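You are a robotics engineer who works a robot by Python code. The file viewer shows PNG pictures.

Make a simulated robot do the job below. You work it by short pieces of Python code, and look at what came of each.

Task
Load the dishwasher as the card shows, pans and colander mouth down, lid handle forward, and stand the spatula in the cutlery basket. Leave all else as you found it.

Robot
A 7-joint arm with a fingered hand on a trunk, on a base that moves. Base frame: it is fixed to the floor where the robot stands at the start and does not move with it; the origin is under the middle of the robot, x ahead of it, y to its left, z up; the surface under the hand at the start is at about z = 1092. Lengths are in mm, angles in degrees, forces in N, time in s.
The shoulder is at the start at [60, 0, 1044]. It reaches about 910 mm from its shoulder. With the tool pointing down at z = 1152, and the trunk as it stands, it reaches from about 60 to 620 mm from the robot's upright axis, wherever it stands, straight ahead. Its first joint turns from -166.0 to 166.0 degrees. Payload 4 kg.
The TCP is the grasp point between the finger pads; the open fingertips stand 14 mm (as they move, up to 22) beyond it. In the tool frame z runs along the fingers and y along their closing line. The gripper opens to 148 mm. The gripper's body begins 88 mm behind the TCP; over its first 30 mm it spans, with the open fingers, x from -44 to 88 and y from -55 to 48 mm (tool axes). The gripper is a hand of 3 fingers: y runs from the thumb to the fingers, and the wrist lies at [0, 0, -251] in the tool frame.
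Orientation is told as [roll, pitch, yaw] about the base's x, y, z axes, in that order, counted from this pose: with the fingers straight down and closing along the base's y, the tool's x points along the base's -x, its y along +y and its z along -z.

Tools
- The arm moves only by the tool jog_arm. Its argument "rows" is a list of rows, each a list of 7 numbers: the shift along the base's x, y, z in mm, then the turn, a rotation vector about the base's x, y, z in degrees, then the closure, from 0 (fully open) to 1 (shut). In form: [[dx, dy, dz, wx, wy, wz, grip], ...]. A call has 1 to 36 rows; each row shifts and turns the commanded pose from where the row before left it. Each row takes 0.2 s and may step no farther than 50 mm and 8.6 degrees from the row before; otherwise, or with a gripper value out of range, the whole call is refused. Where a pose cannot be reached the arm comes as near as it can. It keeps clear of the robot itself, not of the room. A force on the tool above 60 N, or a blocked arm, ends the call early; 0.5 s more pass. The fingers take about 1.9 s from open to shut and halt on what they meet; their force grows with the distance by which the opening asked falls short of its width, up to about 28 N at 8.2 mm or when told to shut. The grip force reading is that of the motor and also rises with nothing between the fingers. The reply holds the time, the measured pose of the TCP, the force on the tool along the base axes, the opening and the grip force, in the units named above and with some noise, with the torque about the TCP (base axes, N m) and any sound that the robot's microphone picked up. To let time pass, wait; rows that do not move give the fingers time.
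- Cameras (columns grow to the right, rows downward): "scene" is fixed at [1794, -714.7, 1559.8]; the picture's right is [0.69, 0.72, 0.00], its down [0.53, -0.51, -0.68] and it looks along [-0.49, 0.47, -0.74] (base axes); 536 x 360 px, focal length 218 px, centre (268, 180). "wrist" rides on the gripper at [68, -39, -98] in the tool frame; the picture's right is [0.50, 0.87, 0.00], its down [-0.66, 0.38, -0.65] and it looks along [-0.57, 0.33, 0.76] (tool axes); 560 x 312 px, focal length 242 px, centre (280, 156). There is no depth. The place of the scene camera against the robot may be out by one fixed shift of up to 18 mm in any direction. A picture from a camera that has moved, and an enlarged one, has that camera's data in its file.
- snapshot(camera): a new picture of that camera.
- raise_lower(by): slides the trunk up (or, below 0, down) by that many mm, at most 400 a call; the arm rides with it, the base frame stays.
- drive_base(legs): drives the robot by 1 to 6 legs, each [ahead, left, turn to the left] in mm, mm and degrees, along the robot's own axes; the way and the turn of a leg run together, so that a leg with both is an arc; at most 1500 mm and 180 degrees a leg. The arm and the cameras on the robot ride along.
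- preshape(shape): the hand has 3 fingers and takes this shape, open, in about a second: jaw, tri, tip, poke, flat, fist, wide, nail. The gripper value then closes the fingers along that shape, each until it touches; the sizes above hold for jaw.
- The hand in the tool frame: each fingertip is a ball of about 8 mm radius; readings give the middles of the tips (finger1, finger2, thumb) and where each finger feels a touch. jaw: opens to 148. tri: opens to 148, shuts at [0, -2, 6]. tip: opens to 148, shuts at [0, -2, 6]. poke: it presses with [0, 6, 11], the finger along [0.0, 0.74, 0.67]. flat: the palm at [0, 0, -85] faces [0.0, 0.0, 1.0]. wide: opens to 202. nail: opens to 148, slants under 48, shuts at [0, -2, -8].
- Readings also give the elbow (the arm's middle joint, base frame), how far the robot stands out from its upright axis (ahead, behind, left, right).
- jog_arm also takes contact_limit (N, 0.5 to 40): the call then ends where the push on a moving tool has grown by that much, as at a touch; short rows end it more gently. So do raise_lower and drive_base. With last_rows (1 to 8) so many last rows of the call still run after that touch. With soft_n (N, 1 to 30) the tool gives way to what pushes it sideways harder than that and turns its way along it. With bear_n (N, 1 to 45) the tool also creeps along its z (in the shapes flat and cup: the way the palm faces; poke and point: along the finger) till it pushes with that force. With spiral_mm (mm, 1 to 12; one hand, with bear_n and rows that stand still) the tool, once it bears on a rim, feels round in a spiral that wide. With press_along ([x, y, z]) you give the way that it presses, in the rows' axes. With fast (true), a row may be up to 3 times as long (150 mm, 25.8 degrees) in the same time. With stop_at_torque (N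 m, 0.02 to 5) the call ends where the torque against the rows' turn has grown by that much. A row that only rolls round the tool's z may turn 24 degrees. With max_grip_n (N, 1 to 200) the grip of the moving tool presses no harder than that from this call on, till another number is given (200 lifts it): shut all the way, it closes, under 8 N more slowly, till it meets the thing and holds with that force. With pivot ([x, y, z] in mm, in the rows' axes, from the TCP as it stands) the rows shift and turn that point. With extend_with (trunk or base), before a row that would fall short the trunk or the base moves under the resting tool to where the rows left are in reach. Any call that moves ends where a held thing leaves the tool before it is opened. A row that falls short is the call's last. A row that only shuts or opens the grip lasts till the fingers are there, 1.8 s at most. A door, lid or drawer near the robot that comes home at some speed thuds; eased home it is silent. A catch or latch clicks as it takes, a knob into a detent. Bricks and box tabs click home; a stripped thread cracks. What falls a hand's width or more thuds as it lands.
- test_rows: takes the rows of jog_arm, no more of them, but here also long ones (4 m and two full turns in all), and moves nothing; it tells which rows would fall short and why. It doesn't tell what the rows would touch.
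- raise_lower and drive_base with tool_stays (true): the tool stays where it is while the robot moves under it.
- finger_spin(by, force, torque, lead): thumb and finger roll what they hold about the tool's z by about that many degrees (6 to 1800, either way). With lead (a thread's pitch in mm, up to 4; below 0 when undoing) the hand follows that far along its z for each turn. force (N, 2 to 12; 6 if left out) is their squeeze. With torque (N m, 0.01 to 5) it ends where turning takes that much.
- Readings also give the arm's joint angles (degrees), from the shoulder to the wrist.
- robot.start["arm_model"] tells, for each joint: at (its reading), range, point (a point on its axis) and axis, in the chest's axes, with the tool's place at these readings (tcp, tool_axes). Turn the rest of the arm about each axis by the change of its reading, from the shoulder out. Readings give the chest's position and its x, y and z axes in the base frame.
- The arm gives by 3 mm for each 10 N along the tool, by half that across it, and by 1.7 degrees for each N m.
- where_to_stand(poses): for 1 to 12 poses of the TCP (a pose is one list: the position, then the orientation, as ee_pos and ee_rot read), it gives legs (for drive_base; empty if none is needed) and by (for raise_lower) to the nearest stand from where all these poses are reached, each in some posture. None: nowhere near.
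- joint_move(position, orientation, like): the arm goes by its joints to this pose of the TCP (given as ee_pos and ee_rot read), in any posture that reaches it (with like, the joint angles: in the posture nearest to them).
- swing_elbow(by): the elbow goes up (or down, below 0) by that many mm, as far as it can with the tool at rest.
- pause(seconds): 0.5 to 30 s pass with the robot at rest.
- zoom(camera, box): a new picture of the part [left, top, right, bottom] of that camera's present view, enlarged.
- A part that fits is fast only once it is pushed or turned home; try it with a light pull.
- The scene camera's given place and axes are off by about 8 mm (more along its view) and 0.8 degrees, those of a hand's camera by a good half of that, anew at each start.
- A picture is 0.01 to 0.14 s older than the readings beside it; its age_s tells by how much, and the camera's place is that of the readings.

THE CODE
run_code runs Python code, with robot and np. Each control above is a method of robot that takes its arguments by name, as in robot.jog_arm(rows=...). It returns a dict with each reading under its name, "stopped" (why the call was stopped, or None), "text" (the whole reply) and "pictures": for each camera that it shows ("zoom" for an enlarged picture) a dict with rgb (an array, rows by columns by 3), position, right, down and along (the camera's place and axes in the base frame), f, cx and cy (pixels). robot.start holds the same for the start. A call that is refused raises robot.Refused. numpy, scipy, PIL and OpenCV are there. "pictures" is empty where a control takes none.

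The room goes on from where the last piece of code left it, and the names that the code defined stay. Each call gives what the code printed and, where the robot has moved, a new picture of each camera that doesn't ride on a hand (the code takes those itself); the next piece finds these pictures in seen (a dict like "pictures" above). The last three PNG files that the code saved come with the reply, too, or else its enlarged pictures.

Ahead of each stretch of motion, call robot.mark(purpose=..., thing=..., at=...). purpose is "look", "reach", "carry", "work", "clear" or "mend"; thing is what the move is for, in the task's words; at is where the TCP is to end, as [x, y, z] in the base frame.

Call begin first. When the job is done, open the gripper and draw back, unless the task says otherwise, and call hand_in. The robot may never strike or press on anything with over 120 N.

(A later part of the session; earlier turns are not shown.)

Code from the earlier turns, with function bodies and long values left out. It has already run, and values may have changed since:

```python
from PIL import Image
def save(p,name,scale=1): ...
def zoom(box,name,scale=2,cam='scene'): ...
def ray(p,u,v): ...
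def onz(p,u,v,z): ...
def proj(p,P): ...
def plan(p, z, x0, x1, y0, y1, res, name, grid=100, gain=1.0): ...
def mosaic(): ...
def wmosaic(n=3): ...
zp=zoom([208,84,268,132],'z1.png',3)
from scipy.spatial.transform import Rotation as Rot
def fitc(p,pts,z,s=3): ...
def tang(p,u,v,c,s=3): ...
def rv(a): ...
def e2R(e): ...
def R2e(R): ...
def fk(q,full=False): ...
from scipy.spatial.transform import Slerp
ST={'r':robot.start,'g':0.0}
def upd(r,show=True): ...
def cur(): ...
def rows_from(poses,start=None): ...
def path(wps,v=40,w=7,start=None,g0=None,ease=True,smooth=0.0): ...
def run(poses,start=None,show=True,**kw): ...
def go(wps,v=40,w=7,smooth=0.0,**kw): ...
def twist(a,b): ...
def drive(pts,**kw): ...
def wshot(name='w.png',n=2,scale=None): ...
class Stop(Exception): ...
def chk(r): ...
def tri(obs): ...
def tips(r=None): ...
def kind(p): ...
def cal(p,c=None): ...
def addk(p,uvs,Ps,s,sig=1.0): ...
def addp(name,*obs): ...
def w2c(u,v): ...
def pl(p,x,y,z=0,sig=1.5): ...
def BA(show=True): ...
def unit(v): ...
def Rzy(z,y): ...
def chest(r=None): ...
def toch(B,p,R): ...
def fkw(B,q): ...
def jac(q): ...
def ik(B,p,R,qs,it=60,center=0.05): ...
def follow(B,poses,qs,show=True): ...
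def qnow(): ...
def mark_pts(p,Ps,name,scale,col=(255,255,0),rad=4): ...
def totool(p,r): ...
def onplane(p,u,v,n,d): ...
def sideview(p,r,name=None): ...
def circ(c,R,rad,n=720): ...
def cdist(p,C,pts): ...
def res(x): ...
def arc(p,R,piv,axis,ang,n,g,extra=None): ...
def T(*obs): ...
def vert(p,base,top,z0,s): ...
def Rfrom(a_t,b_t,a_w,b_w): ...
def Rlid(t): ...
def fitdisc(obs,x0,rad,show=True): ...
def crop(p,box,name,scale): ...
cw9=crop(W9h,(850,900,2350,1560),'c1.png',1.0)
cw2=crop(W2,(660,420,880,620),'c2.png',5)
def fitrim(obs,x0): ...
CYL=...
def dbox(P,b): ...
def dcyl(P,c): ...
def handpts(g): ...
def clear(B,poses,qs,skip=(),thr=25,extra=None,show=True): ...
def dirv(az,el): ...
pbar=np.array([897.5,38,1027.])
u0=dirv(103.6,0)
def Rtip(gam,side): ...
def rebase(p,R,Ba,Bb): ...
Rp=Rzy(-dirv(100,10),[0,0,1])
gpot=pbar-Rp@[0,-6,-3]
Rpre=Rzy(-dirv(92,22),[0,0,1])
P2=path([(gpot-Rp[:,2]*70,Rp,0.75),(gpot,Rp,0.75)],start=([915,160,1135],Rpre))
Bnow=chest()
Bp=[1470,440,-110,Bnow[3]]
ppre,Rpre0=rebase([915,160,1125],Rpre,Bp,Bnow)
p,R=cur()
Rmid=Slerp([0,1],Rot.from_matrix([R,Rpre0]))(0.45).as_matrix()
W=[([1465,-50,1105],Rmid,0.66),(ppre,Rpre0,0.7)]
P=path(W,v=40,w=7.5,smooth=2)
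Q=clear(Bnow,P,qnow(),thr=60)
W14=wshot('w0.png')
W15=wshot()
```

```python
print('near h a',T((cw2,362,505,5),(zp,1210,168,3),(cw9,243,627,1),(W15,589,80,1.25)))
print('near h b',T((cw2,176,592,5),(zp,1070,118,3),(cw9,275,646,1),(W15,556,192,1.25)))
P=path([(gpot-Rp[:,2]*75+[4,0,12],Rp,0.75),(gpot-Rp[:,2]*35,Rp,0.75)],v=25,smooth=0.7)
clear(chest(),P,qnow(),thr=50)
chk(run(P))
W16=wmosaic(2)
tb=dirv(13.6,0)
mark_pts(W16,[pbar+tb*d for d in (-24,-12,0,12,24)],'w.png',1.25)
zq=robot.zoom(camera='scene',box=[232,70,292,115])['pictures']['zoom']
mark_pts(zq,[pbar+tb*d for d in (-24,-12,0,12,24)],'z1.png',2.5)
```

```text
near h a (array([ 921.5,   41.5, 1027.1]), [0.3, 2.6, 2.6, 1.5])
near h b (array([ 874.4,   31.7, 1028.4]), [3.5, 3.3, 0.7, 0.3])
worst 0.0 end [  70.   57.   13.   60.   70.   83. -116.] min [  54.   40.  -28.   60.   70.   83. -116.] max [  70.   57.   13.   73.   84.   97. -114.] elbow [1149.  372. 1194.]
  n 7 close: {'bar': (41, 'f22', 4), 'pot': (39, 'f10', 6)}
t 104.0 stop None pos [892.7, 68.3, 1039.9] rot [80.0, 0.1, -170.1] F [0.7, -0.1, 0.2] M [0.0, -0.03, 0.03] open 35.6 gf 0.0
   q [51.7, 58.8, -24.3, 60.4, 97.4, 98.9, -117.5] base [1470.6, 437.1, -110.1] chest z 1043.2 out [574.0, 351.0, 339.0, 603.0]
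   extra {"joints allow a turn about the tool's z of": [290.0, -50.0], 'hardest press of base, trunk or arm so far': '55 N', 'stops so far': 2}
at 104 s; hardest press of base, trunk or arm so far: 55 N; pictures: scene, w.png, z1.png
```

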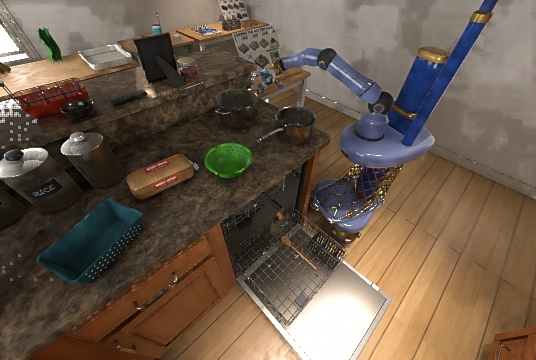

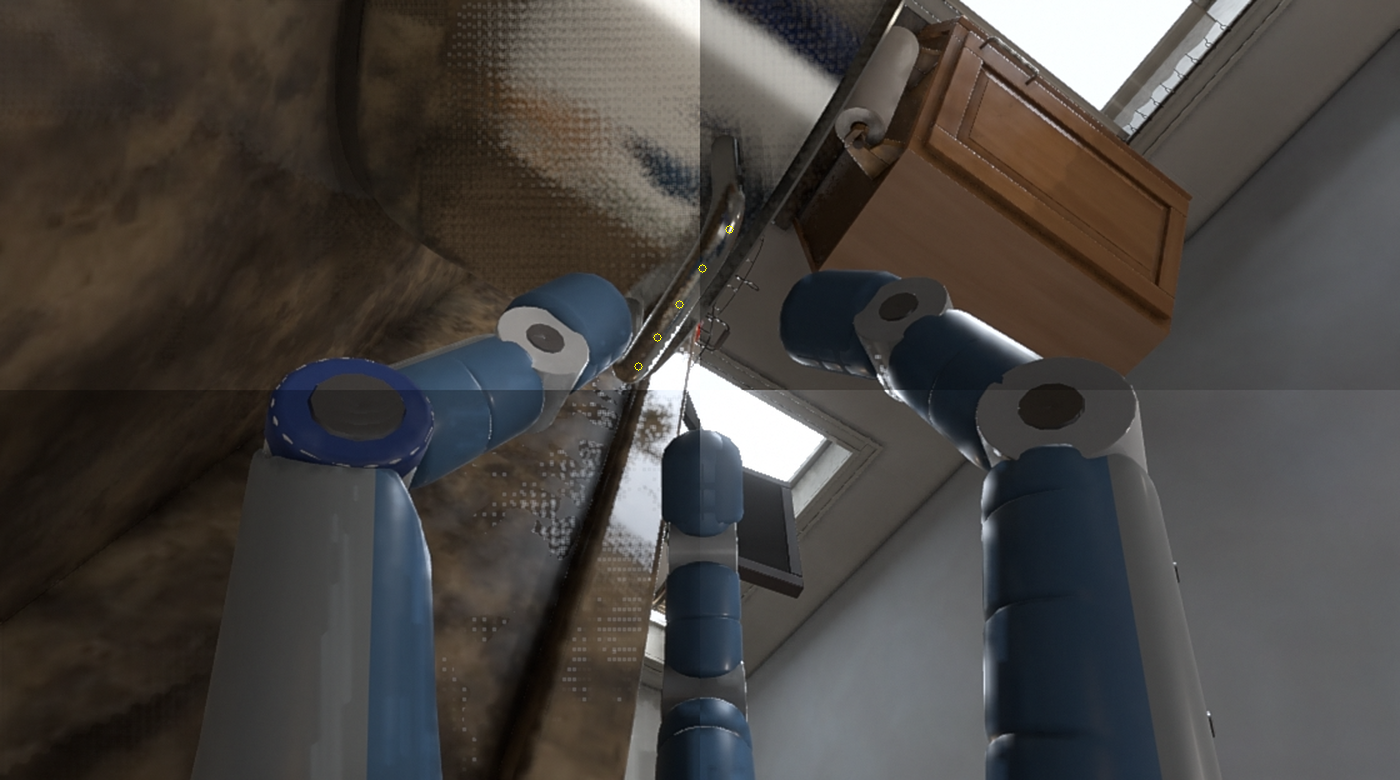

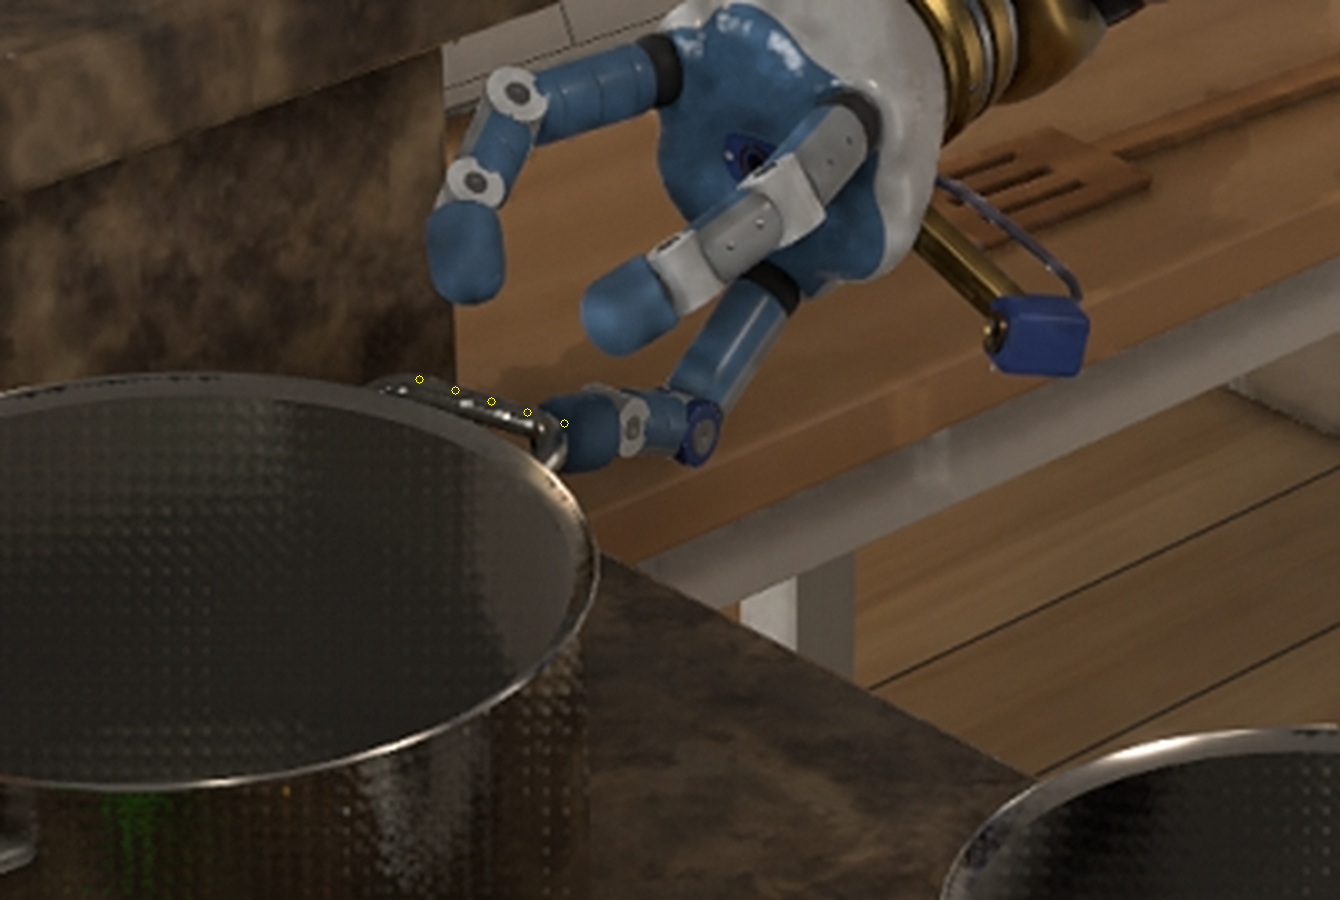

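```python
pbar=np.array([898,36.5,1027.]); gpot=pbar-Rp@[0,-6,-3]
r=go([(gpot+Rp[:,2]*-8,Rp,0.77),(gpot,Rp,0.78)],v=14)
chk(r)
r=upd(robot.jog_arm(rows=[[0,0,0,0,0,0,1.0]]*4,max_grip_n=200)); ST['g']=1.0
print(r['fingertips'])
W17=wmosaic(2)
mark_pts(W17,[pbar+tb*d for d in (-24,-12,0,12,24)],'w.png',1.25)
zq=zoom([232,70,292,115],'z1.png',2.5)
```

```text
t 105.2 stop None pos [899.9, 31.6, 1032.4] rot [79.9, 0.1, -170.1] F [-0.7, 0.1, 0.1] M [0.0, -0.04, -0.01] open 31.4 gf 0.0
   q [47.8, 59.2, -25.1, 61.1, 99.6, 96.2, -117.5] base [1470.6, 437.1, -110.1] chest z 1041.7 out [604.0, 351.0, 339.0, 585.0]
   extra {"joints allow a turn about the tool's z of": [290.0, -50.0], 'hardest press of base, trunk or arm so far': '55 N', 'stops so far': 2}
t 107.4 stop None pos [899.5, 31.7, 1032.2] rot [80.0, 0.0, -170.1] F [-0.2, -0.5, -1.7] M [-0.02, -0.04, -0.01] open 1.5 gf 24.7
   q [47.8, 59.2, -25.1, 61.2, 99.6, 96.2, -117.7] base [1470.6, 437.1, -110.1] chest z 1041.7 out [594.0, 351.0, 339.0, 585.0]
   extra {'mean force': [0.02, -0.68, -0.16], 'touch': [None, None, [-0.4, -7.9, -0.5]], "joints allow a turn about the tool's z of": [290.0, -50.0], 'hardest press of base, trunk or arm so far': '55 N', 'stops so far': 2}
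[[6.0, 2.1, 6.3], [-6.2, 1.0, 6.7], [0.3, -11.0, 6.3]]
at 107 s; hardest press of base, trunk or arm so far: 55 N; pictures: scene, w.png, z1.png
```

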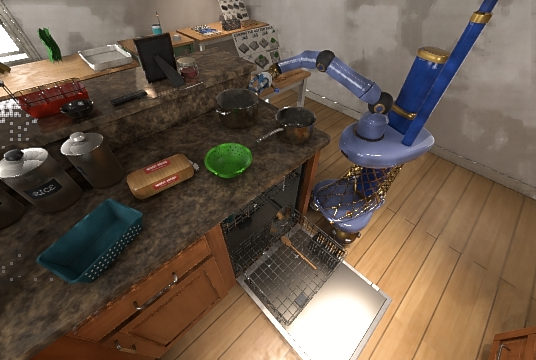

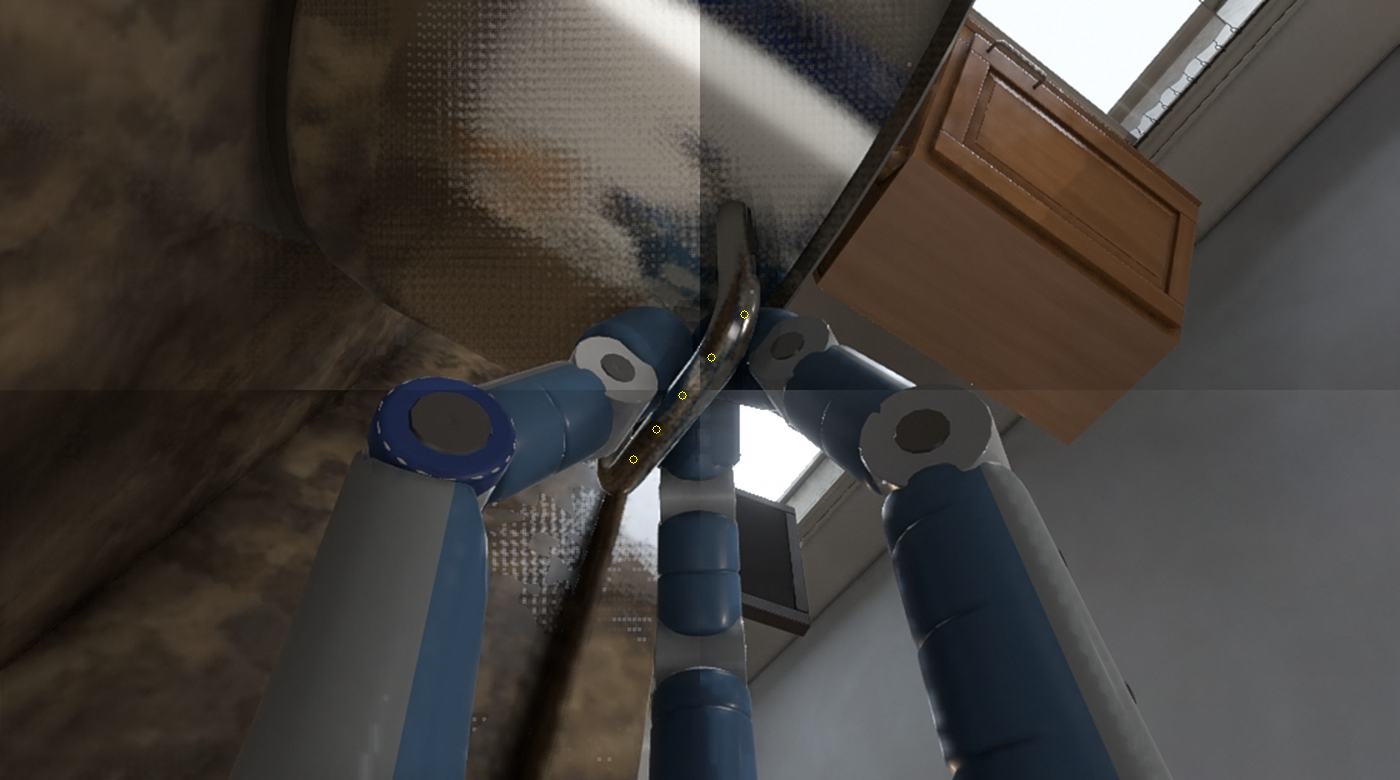

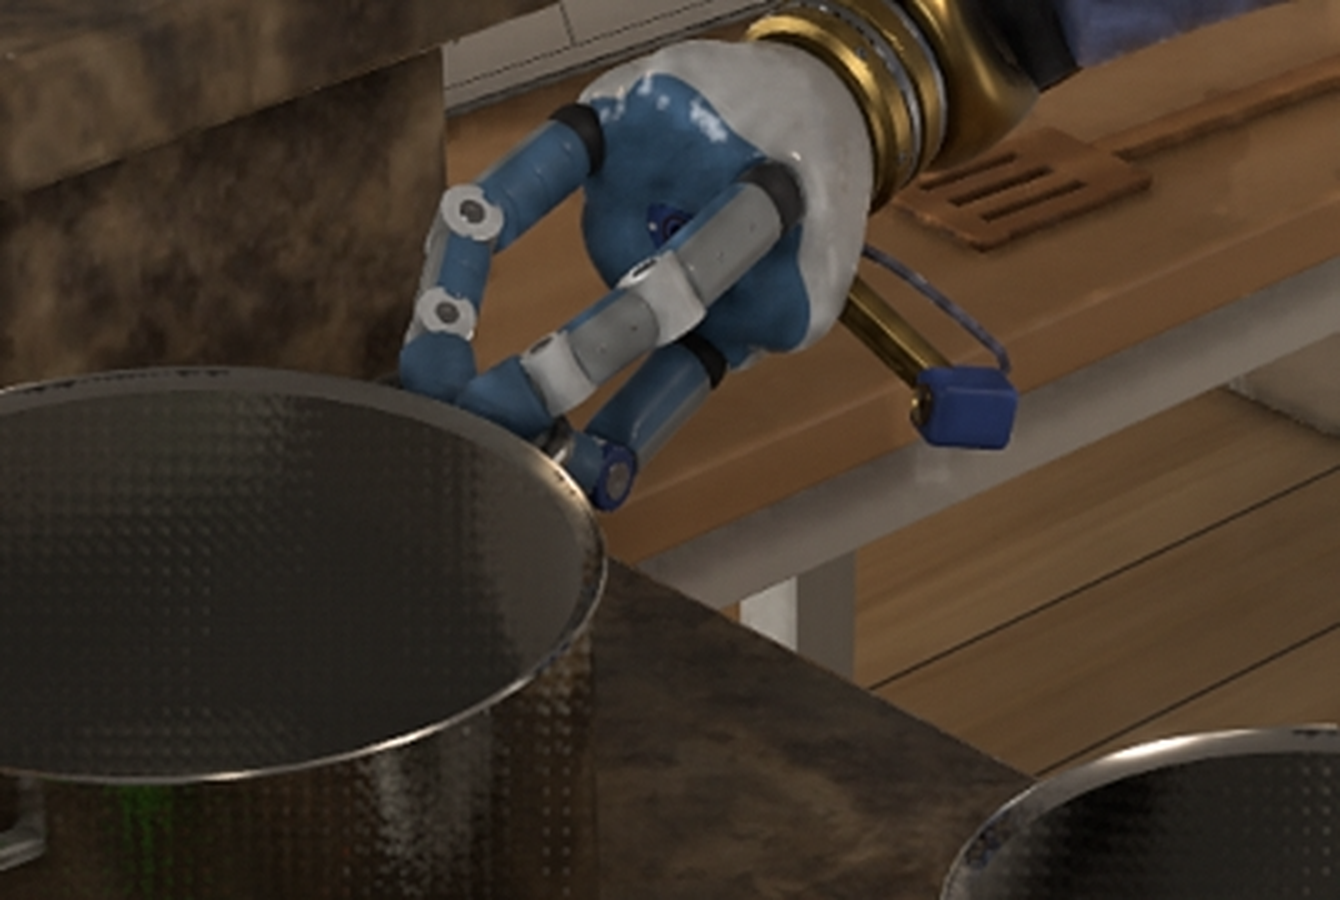

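```python
BAR_T=np.array([0,-6,-3.])
def tcp_for(b,R): return np.asarray(b,float)-R@BAR_T
def Rh(az,el): return Rzy(-dirv(az,el),[0,0,1])
p,R=cur(); b0=p+R@BAR_T
Pv=b0-235*u0; Pv[2]=914
def lift_pose(a,drag):
    ang=np.radians(25.7+a); b=Pv+u0*261*np.cos(ang)+[0,0,261*np.sin(ang)]+np.array([0.3,0.75,0])*drag
    R=Rh(100-a*0.15,10+a*0.7); return (tcp_for(b,R),R,1.0)
W=[lift_pose(a,a*0.9) for a in (5,10,16,22)]
P=path(W,v=14,w=4)
clear(chest(),P+path([lift_pose(a,a*0.9+(a-22)*1.2) for a in (35,50,64)],start=P[-1][:2]),qnow(),thr=40,skip=('pot',))
robot.mark(purpose='carry',thing='pot',at=[1520,-338,220])
r=chk(run(P+[P[-1]]*2)); print(r['fingertips'])
W17=wshot()
zq=zoom([205,55,305,135],'z1.png',2.5)
```

```text
worst 13.9 end [ 33.  59.  -0.   2.  28.  95. -45.] min [  33.   41.  -18.    2.   28.   72. -117.] max [ 57.  59.   8.  62.  93.  95. -45.] elbow [1207.  195. 1185.]
  n 14 close: {}
t 109.6 stop None pos [919.0, -13.0, 1109.0] rot [64.7, -0.1, -173.3] F [0.2, -0.8, -4.5] M [0.0, -0.04, 0.0] open 3.8 gf 27.9
   q [37.9, 47.5, -31.9, 59.2, 88.1, 87.2, -100.9] base [1470.6, 437.1, -110.1] chest z 1041.7 out [629.0, 351.0, 339.0, 519.0]
   extra {'mean force': [0.27, -1.12, -4.62], "joints allow a turn about the tool's z of": [270.0, -70.0], 'hardest press of base, trunk or arm so far': '55 N', 'stops so far': 2}
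[[5.0, -0.4, 3.4], [-4.0, -0.3, 4.6], [-0.1, -9.2, 3.7]]
at 110 s; hardest press of base, trunk or arm so far: 55 N; pictures: scene, w.png, z1.png
```

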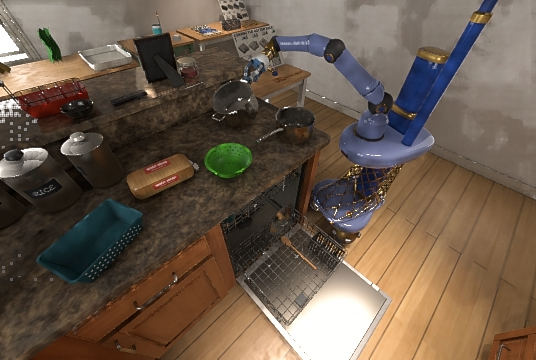

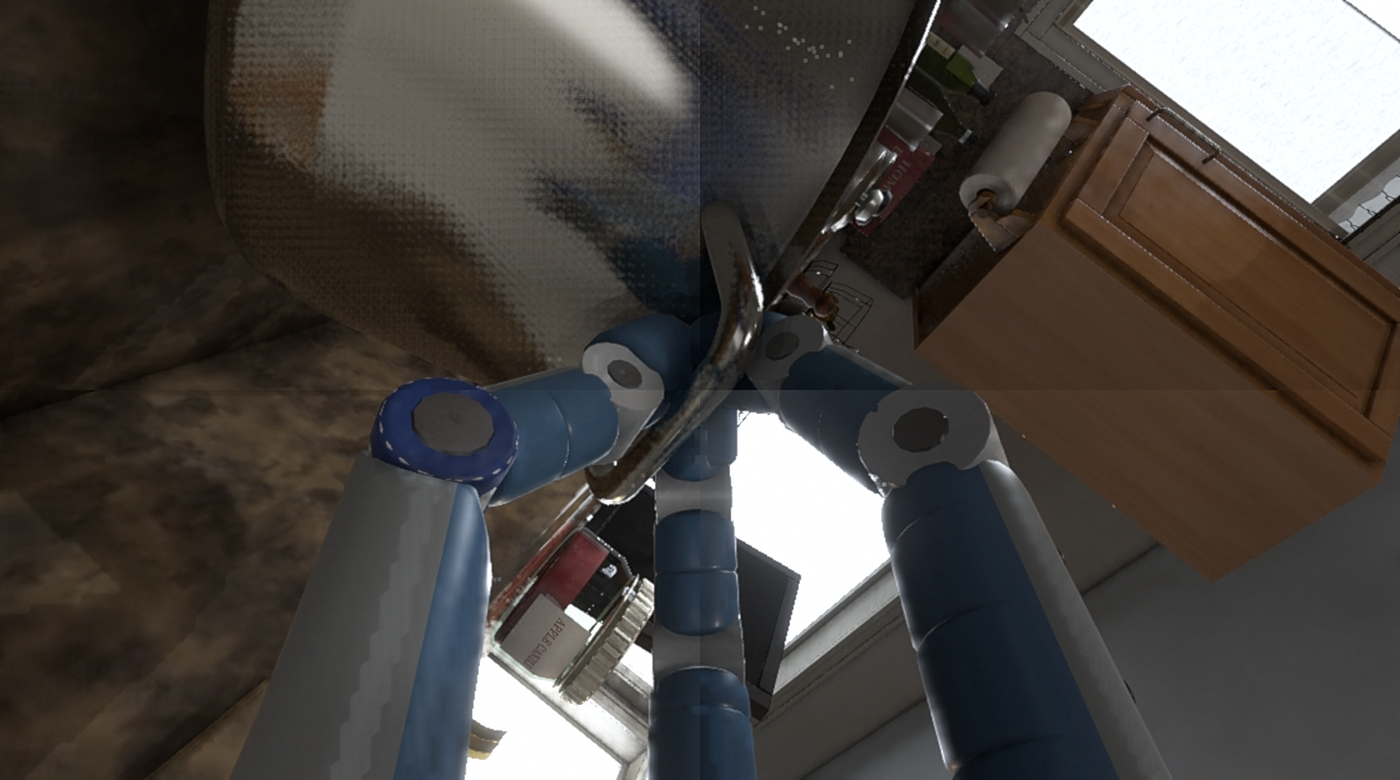

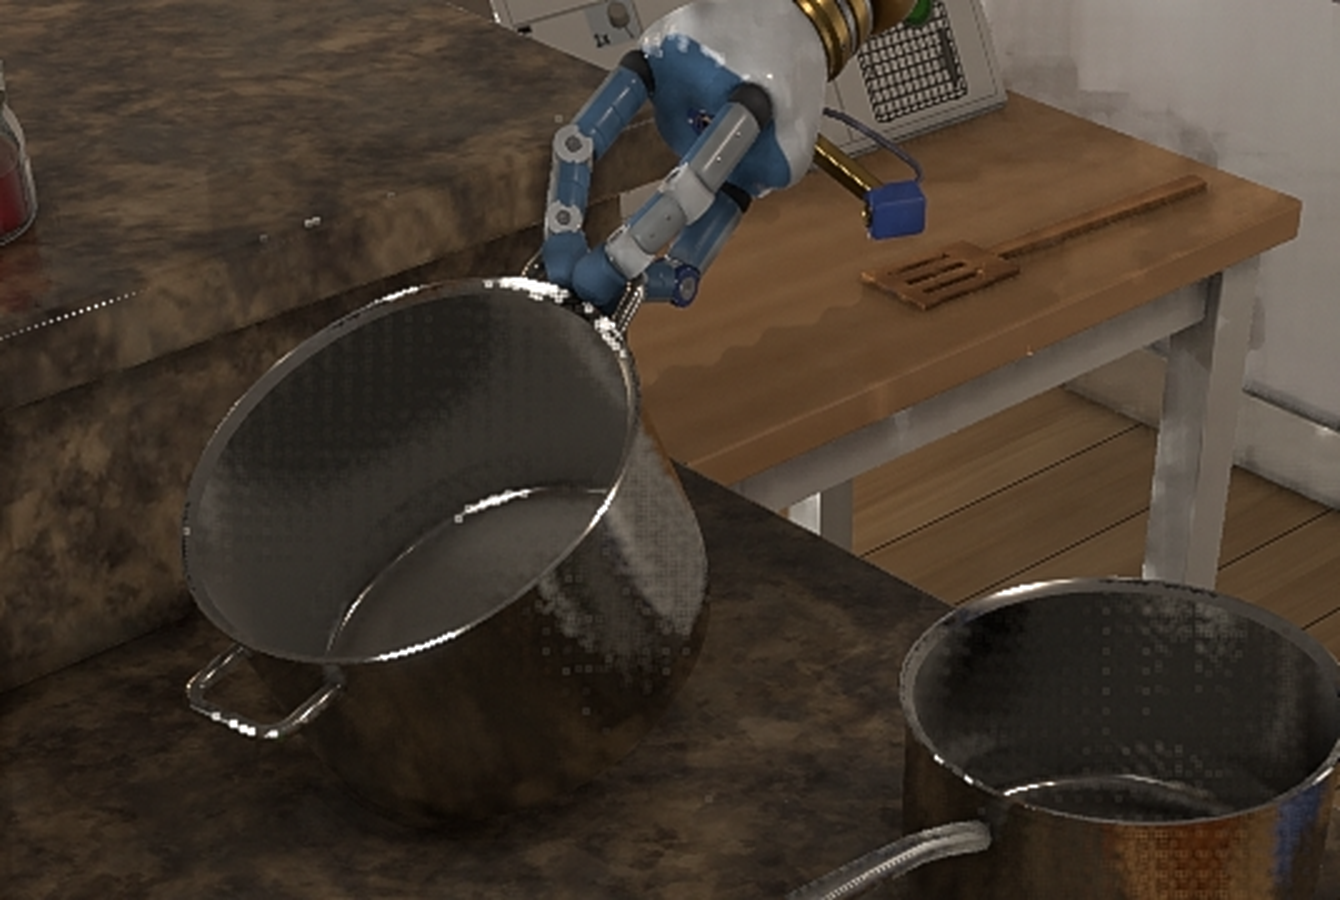

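```python
def potpts(b,r_,a_):
    t=np.cross(a_,r_); c=np.asarray(b)-137*r_; an=np.linspace(0,2*np.pi,20,endpoint=False); ring=np.cos(an)[:,None]*r_+np.sin(an)[:,None]*t
    return np.r_[c+11*a_+109*ring,c-45*a_+104*ring,c-100*a_+104*ring,c-113*a_+93*ring,[c-141*r_+30*t,c-141*r_-30*t]]
def hang(b,R,ang=23):
    m=R[:,1]+R[:,2]*0; t=R[:,0].copy(); t[2]=0; t=unit(t); f=np.cross([0,0,1.],t)*-1
    a_=f*np.cos(np.radians(ang))+np.array([0,0,np.sin(np.radians(ang))]); r_=-f*np.sin(np.radians(ang))+np.array([0,0,np.cos(np.radians(ang))])
    return potpts(b,r_,a_)
def WP(b,R): return (tcp_for(b,R),R,1.0)
W=[WP([935,-28,1145],Rh(96,34)),WP([958,-22,1178],Rh(94,40)),WP([985,-15,1215],Rh(92,38)),WP([1050,-20,1275],Rh(88,32)),WP([1160,-60,1295],Rh(83,30)),WP([1330,-150,1292],Rh(75,30))]
P=path(W[:2],v=12,w=3,ease=False)
P+=path(W[2:],v=24,w=4,start=P[-1][:2],smooth=1.0)
print(hang([0,0,0],Rh(90,30)).min(0),hang([0,0,0],Rh(90,30)).max(0))
CYL.pop('pot')
Q=clear(chest(),P,qnow(),thr=45,extra=lambda i,p,R: hang(p+R@BAR_T,R) if i>7 else np.zeros((0,3)))
print(max(fkw(chest(),q)[2][:,2].max() for q in Q))
```

```text
[-109.         -108.62325372 -260.91478253] [109.          86.82487879 -21.47609348]
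worst 0.0 end [30. -6. 34. 94.  4. 31. -1.] min [ 29.  -7. -27.  51.   4.  31. -98.] max [46. 46. 34. 96. 82. 85. -1.] elbow [1469.  366. 1380.]
  n 28 close: {'counter': (11, 'held', 8), 'pan': (13, 'held', 16), 'panh': (8, 'held', 22)}
1423.5111293468078
at 110 s; hardest press of base, trunk or arm so far: 55 N; pictures: none, as the robot has not moved
```

```python
W=[WP([935,-28,1145],Rh(96,34)),WP([958,-22,1178],Rh(94,40)),WP([978,-17,1208],Rh(93,39))]
P=path(W,v=11,w=3)
r=chk(run(P+[P[-1]]*2)); print(r['fingertips'])
W17=wshot()
zq=zoom([205,35,315,135],'z1.png',2.5)
```

```text
t 113.5 stop None pos [978.0, -21.3, 1213.5] rot [50.6, 0.1, -176.7] F [0.0, 0.7, -9.6] M [-0.11, -0.02, 0.02] open 3.4 gf 28.0
   q [26.3, 36.3, -42.4, 53.6, 73.9, 89.1, -79.7] base [1470.6, 437.2, -110.1] chest z 1042.3 out [619.0, 351.0, 339.0, 445.0]
   extra {'mean force': [-0.22, 0.15, -9.22], "joints allow a turn about the tool's z of": [250.0, -90.0], 'hardest press of base, trunk or arm so far': '55 N', 'stops so far': 2}
[[4.7, -1.5, 4.1], [-3.5, -1.4, 5.1], [-0.1, -9.2, 3.7]]
at 114 s; hardest press of base, trunk or arm so far: 55 N; pictures: scene, w.png, z1.png
```

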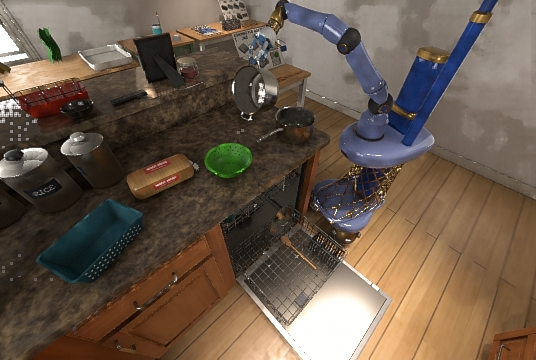

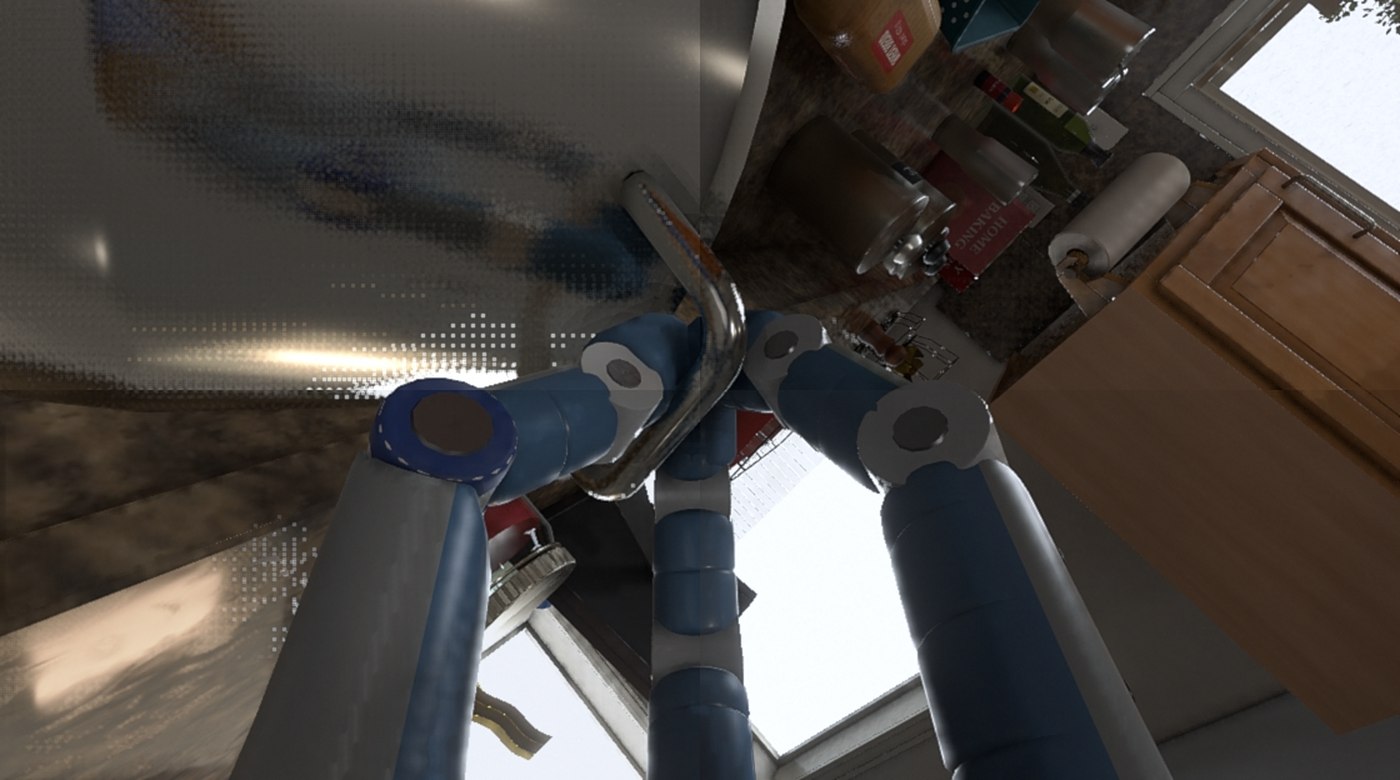

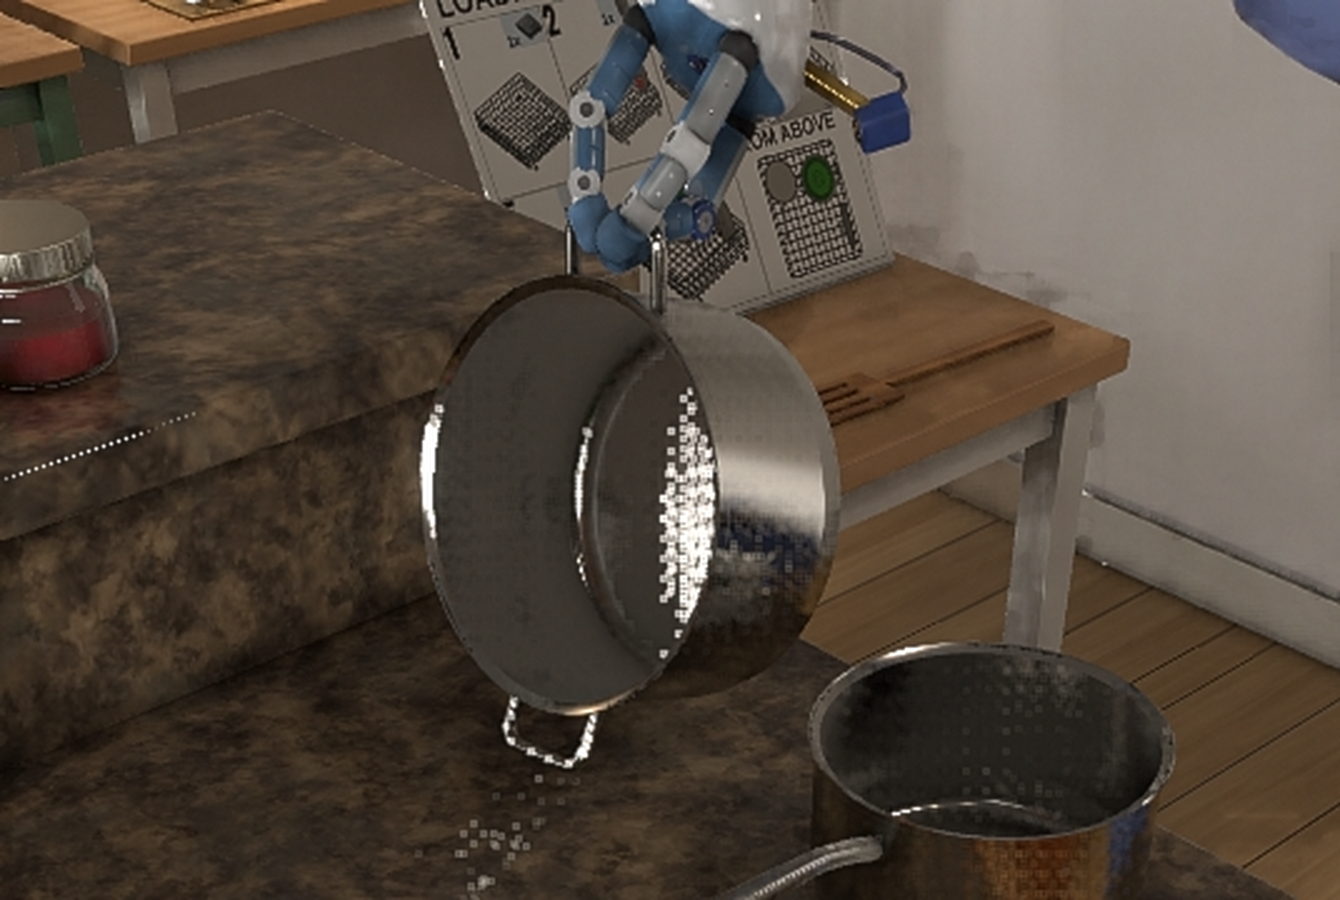

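```python
W=[WP([1015,-20,1275],Rh(90,35)),WP([1080,-35,1312],Rh(86,30)),WP([1170,-70,1320],Rh(82,29)),WP([1330,-165,1318],Rh(75,29))]
P=path(W,v=24,w=4,smooth=1.2)
Q=clear(chest(),P,qnow(),thr=45,extra=lambda i,p,R: hang(p+R@BAR_T,R,20))
chk(run(P))
chk(drive([(1575,358,-95)]))
W18=wshot()
M3=mosaic()
Image.fromarray(M3['rgb'][0:1440,700:2144]).save('z1.png')
print(ST['r']['fingertips'])
```

```text
worst 0.0 end [ 2. -2. 11. 87. -5. 34.  6.] min [  2.  -5. -38.  54.  -5.  34. -78.] max [28. 34. 11. 90. 70. 87.  6.] elbow [1449.  354. 1380.]
  n 20 close: {'counter': (44, 'held', 0), 'pan': (40, 'held', 9), 'panh': (32, 'held', 16)}
t 118.4 stop None pos [1329.5, -171.1, 1320.6] rot [61.5, 0.0, 165.2] F [1.4, 0.5, -8.2] M [-0.07, 0.01, -0.02] open 3.4 gf 28.4
   q [-16.6, -2.2, -7.5, 87.8, -6.8, 33.0, 7.4] base [1470.6, 437.1, -110.1] chest z 1042.3 out [635.0, 351.0, 340.0, 317.0]
   extra {"joints allow a turn about the tool's z of": [160.0, -180.0], 'hardest press of base, trunk or arm so far': '55 N', 'stops so far': 2}
t 121.8 stop stopped in leg 1: the held thing left the tool; the commanded pose is now the measured one pos [1597.6, -266.1, 1317.5] rot [62.1, 0.0, -179.5] F [-2.1, 0.4, -8.8] M [-0.12, 0.02, 0.03] open 3.4 gf 28.0
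   q [-16.6, -2.3, -7.4, 89.0, -7.0, 31.4, 7.6] base [1576.6, 359.4, -94.7] chest z 1042.3 out [636.0, 338.0, 339.0, 313.0]
   extra {'touch': [None, None, [0.3, -15.2, -14.4]], 'hardest press of base, trunk or arm so far': '55 N', 'stops so far': 2, 'stopped in leg 1': 'the held thing left the tool; the commanded pose is now the measured one'}
Traceback (most recent call last):
  File "code61", line 6, in <module>
    chk(drive([(1575,358,-95)]))
    ~~~^^^^^^^^^^^^^^^^^^^^^^^^^
  File "code11", line 5, in chk
    if r['stopped']: raise Stop(r['stopped'])
                     ^^^^^^^^^^^^^^^^^^^^^^^^
Stop: stopped in leg 1: the held thing left the tool; the commanded pose is now the measured one
at 122 s; hardest press of base, trunk or arm so far: 55 N; pictures: scene
```

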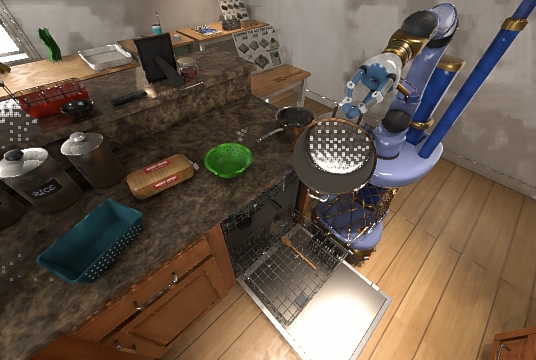

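```python
r=upd(robot.pause(seconds=1.0)); print(r['fingertips'])
W18=wshot()
zq=zoom([280,60,410,200],'z1.png',3)
zq2=zoom([325,85,375,130],'z2.png',2)
```

```text
t 125.9 stop None pos [1600.5, -265.2, 1317.4] rot [62.1, 0.0, -179.4] F [1.0, -0.5, -10.0] M [-0.15, -0.02, 0.0] open 3.2 gf 28.1
   q [-16.6, -2.3, -7.4, 89.0, -7.2, 31.3, 7.8] base [1576.7, 359.4, -94.6] chest z 1042.3 out [637.0, 338.0, 340.0, 313.0]
   extra {'mean force': [0.25, 0.0, -9.1], 'touch': [None, None, [-0.8, -15.5, -14.7]], 'hardest press of base, trunk or arm so far': '55 N', 'stops so far': 2}
[[5.7, -2.2, 2.9], [-3.5, -1.4, 5.1], [-0.1, -9.2, 3.7]]
at 129 s; hardest press of base, trunk or arm so far: 55 N; pictures: scene, w.png, z1.png, z2.png
```

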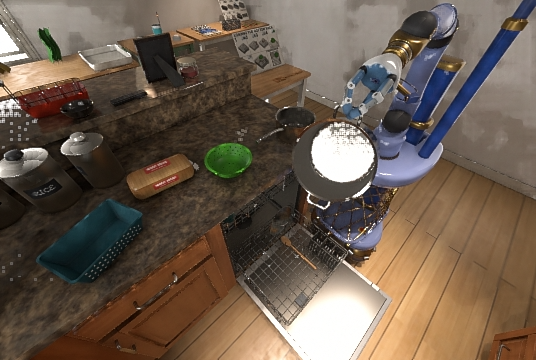

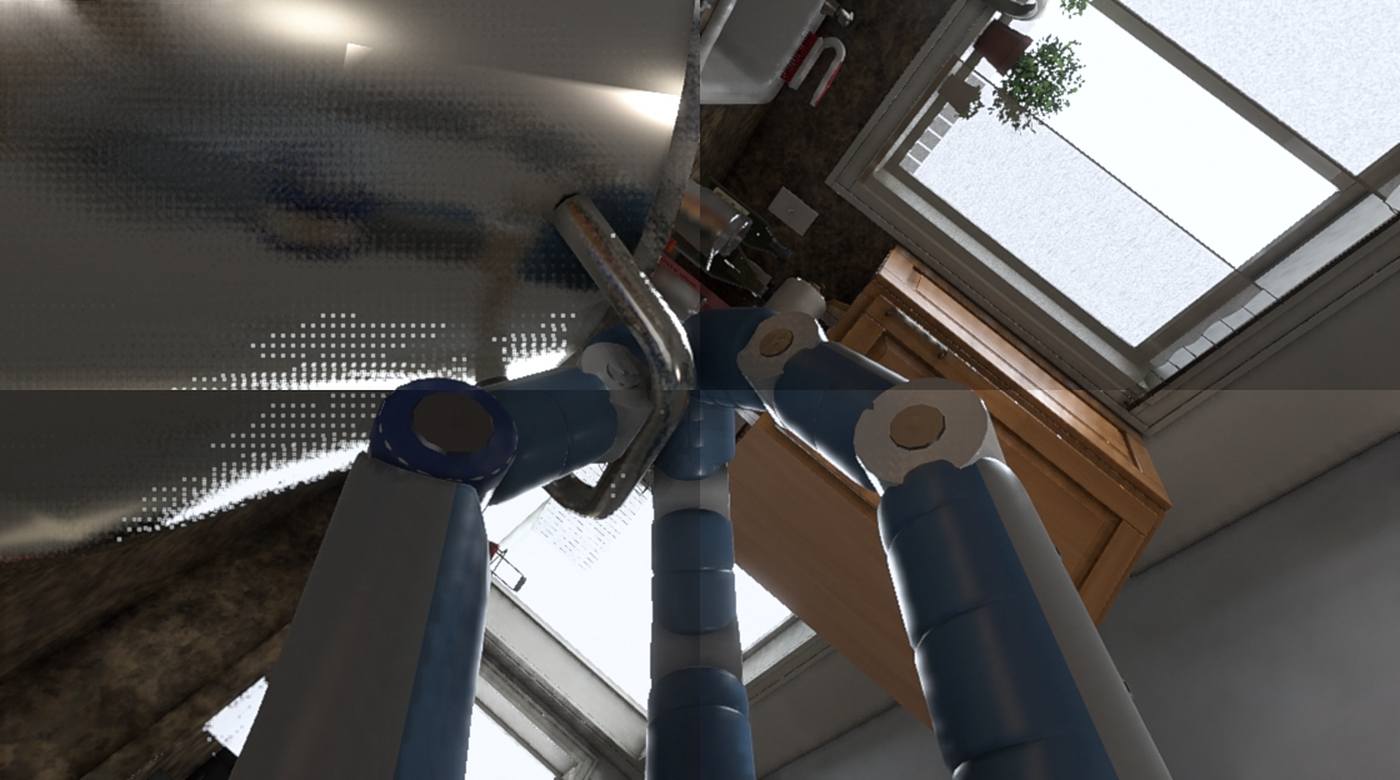

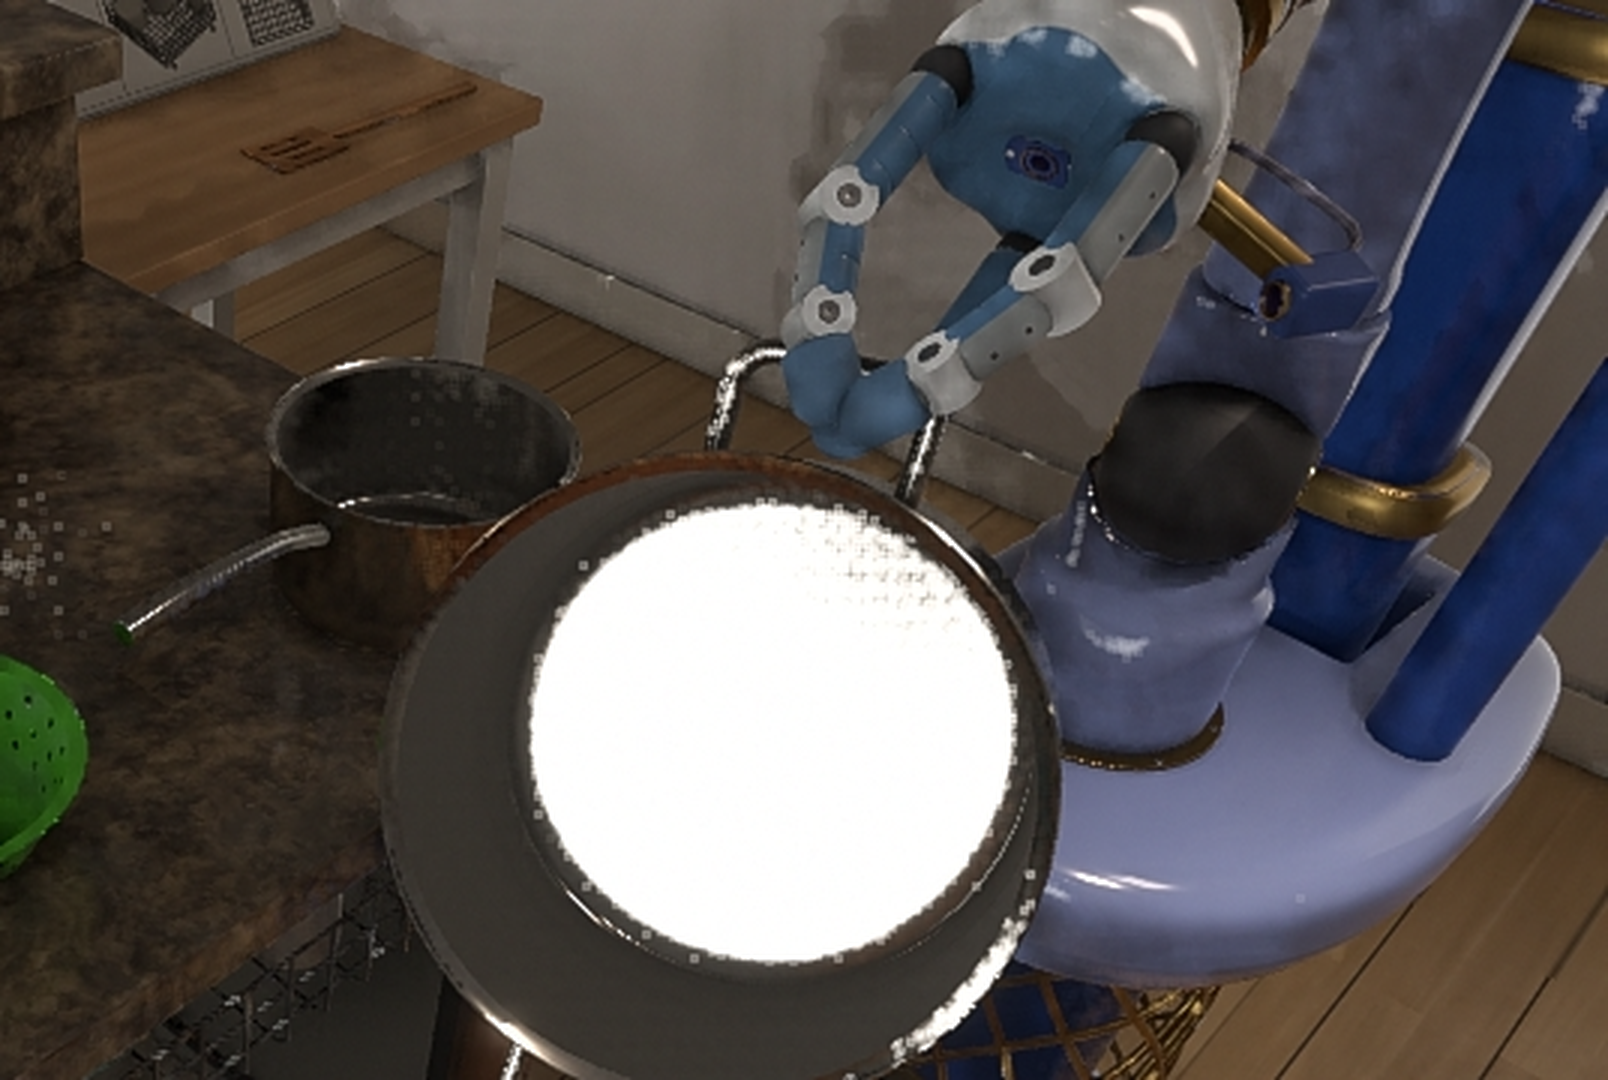

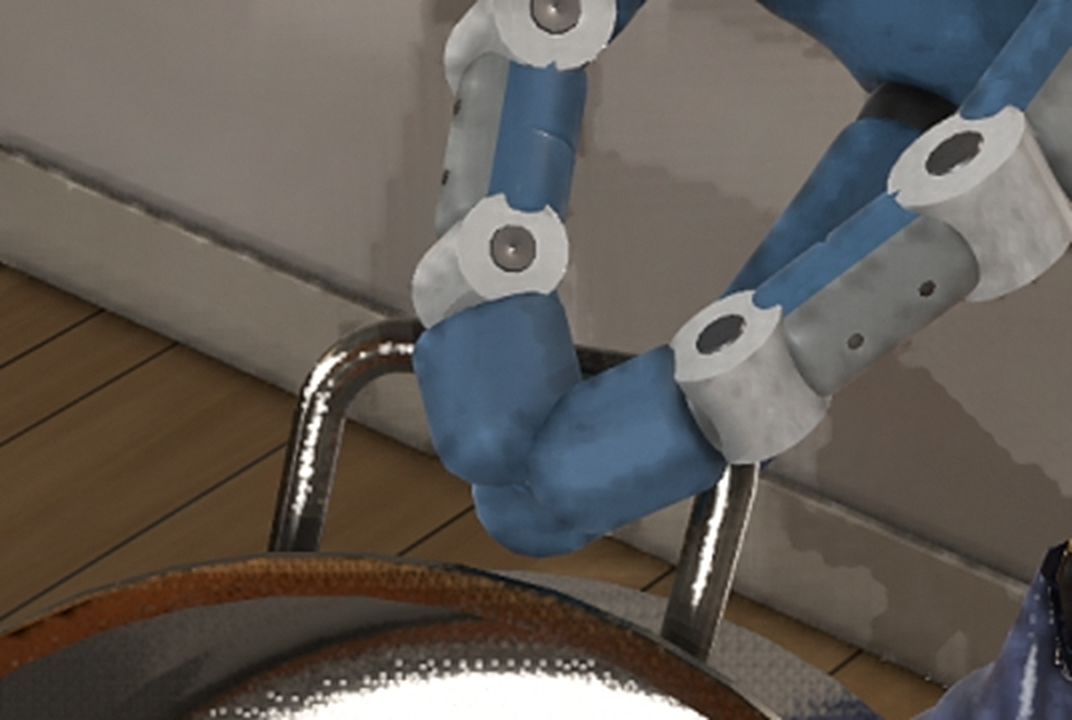

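```python
m=mosaic(); save(m,'m.png',0.75)
zr=zoom([232,190,355,330],'zr.png',2)
w=wshot('w.png',2)
```

```text
at 136 s; hardest press of base, trunk or arm so far: 55 N; pictures: m.png, zr.png, w.png
```

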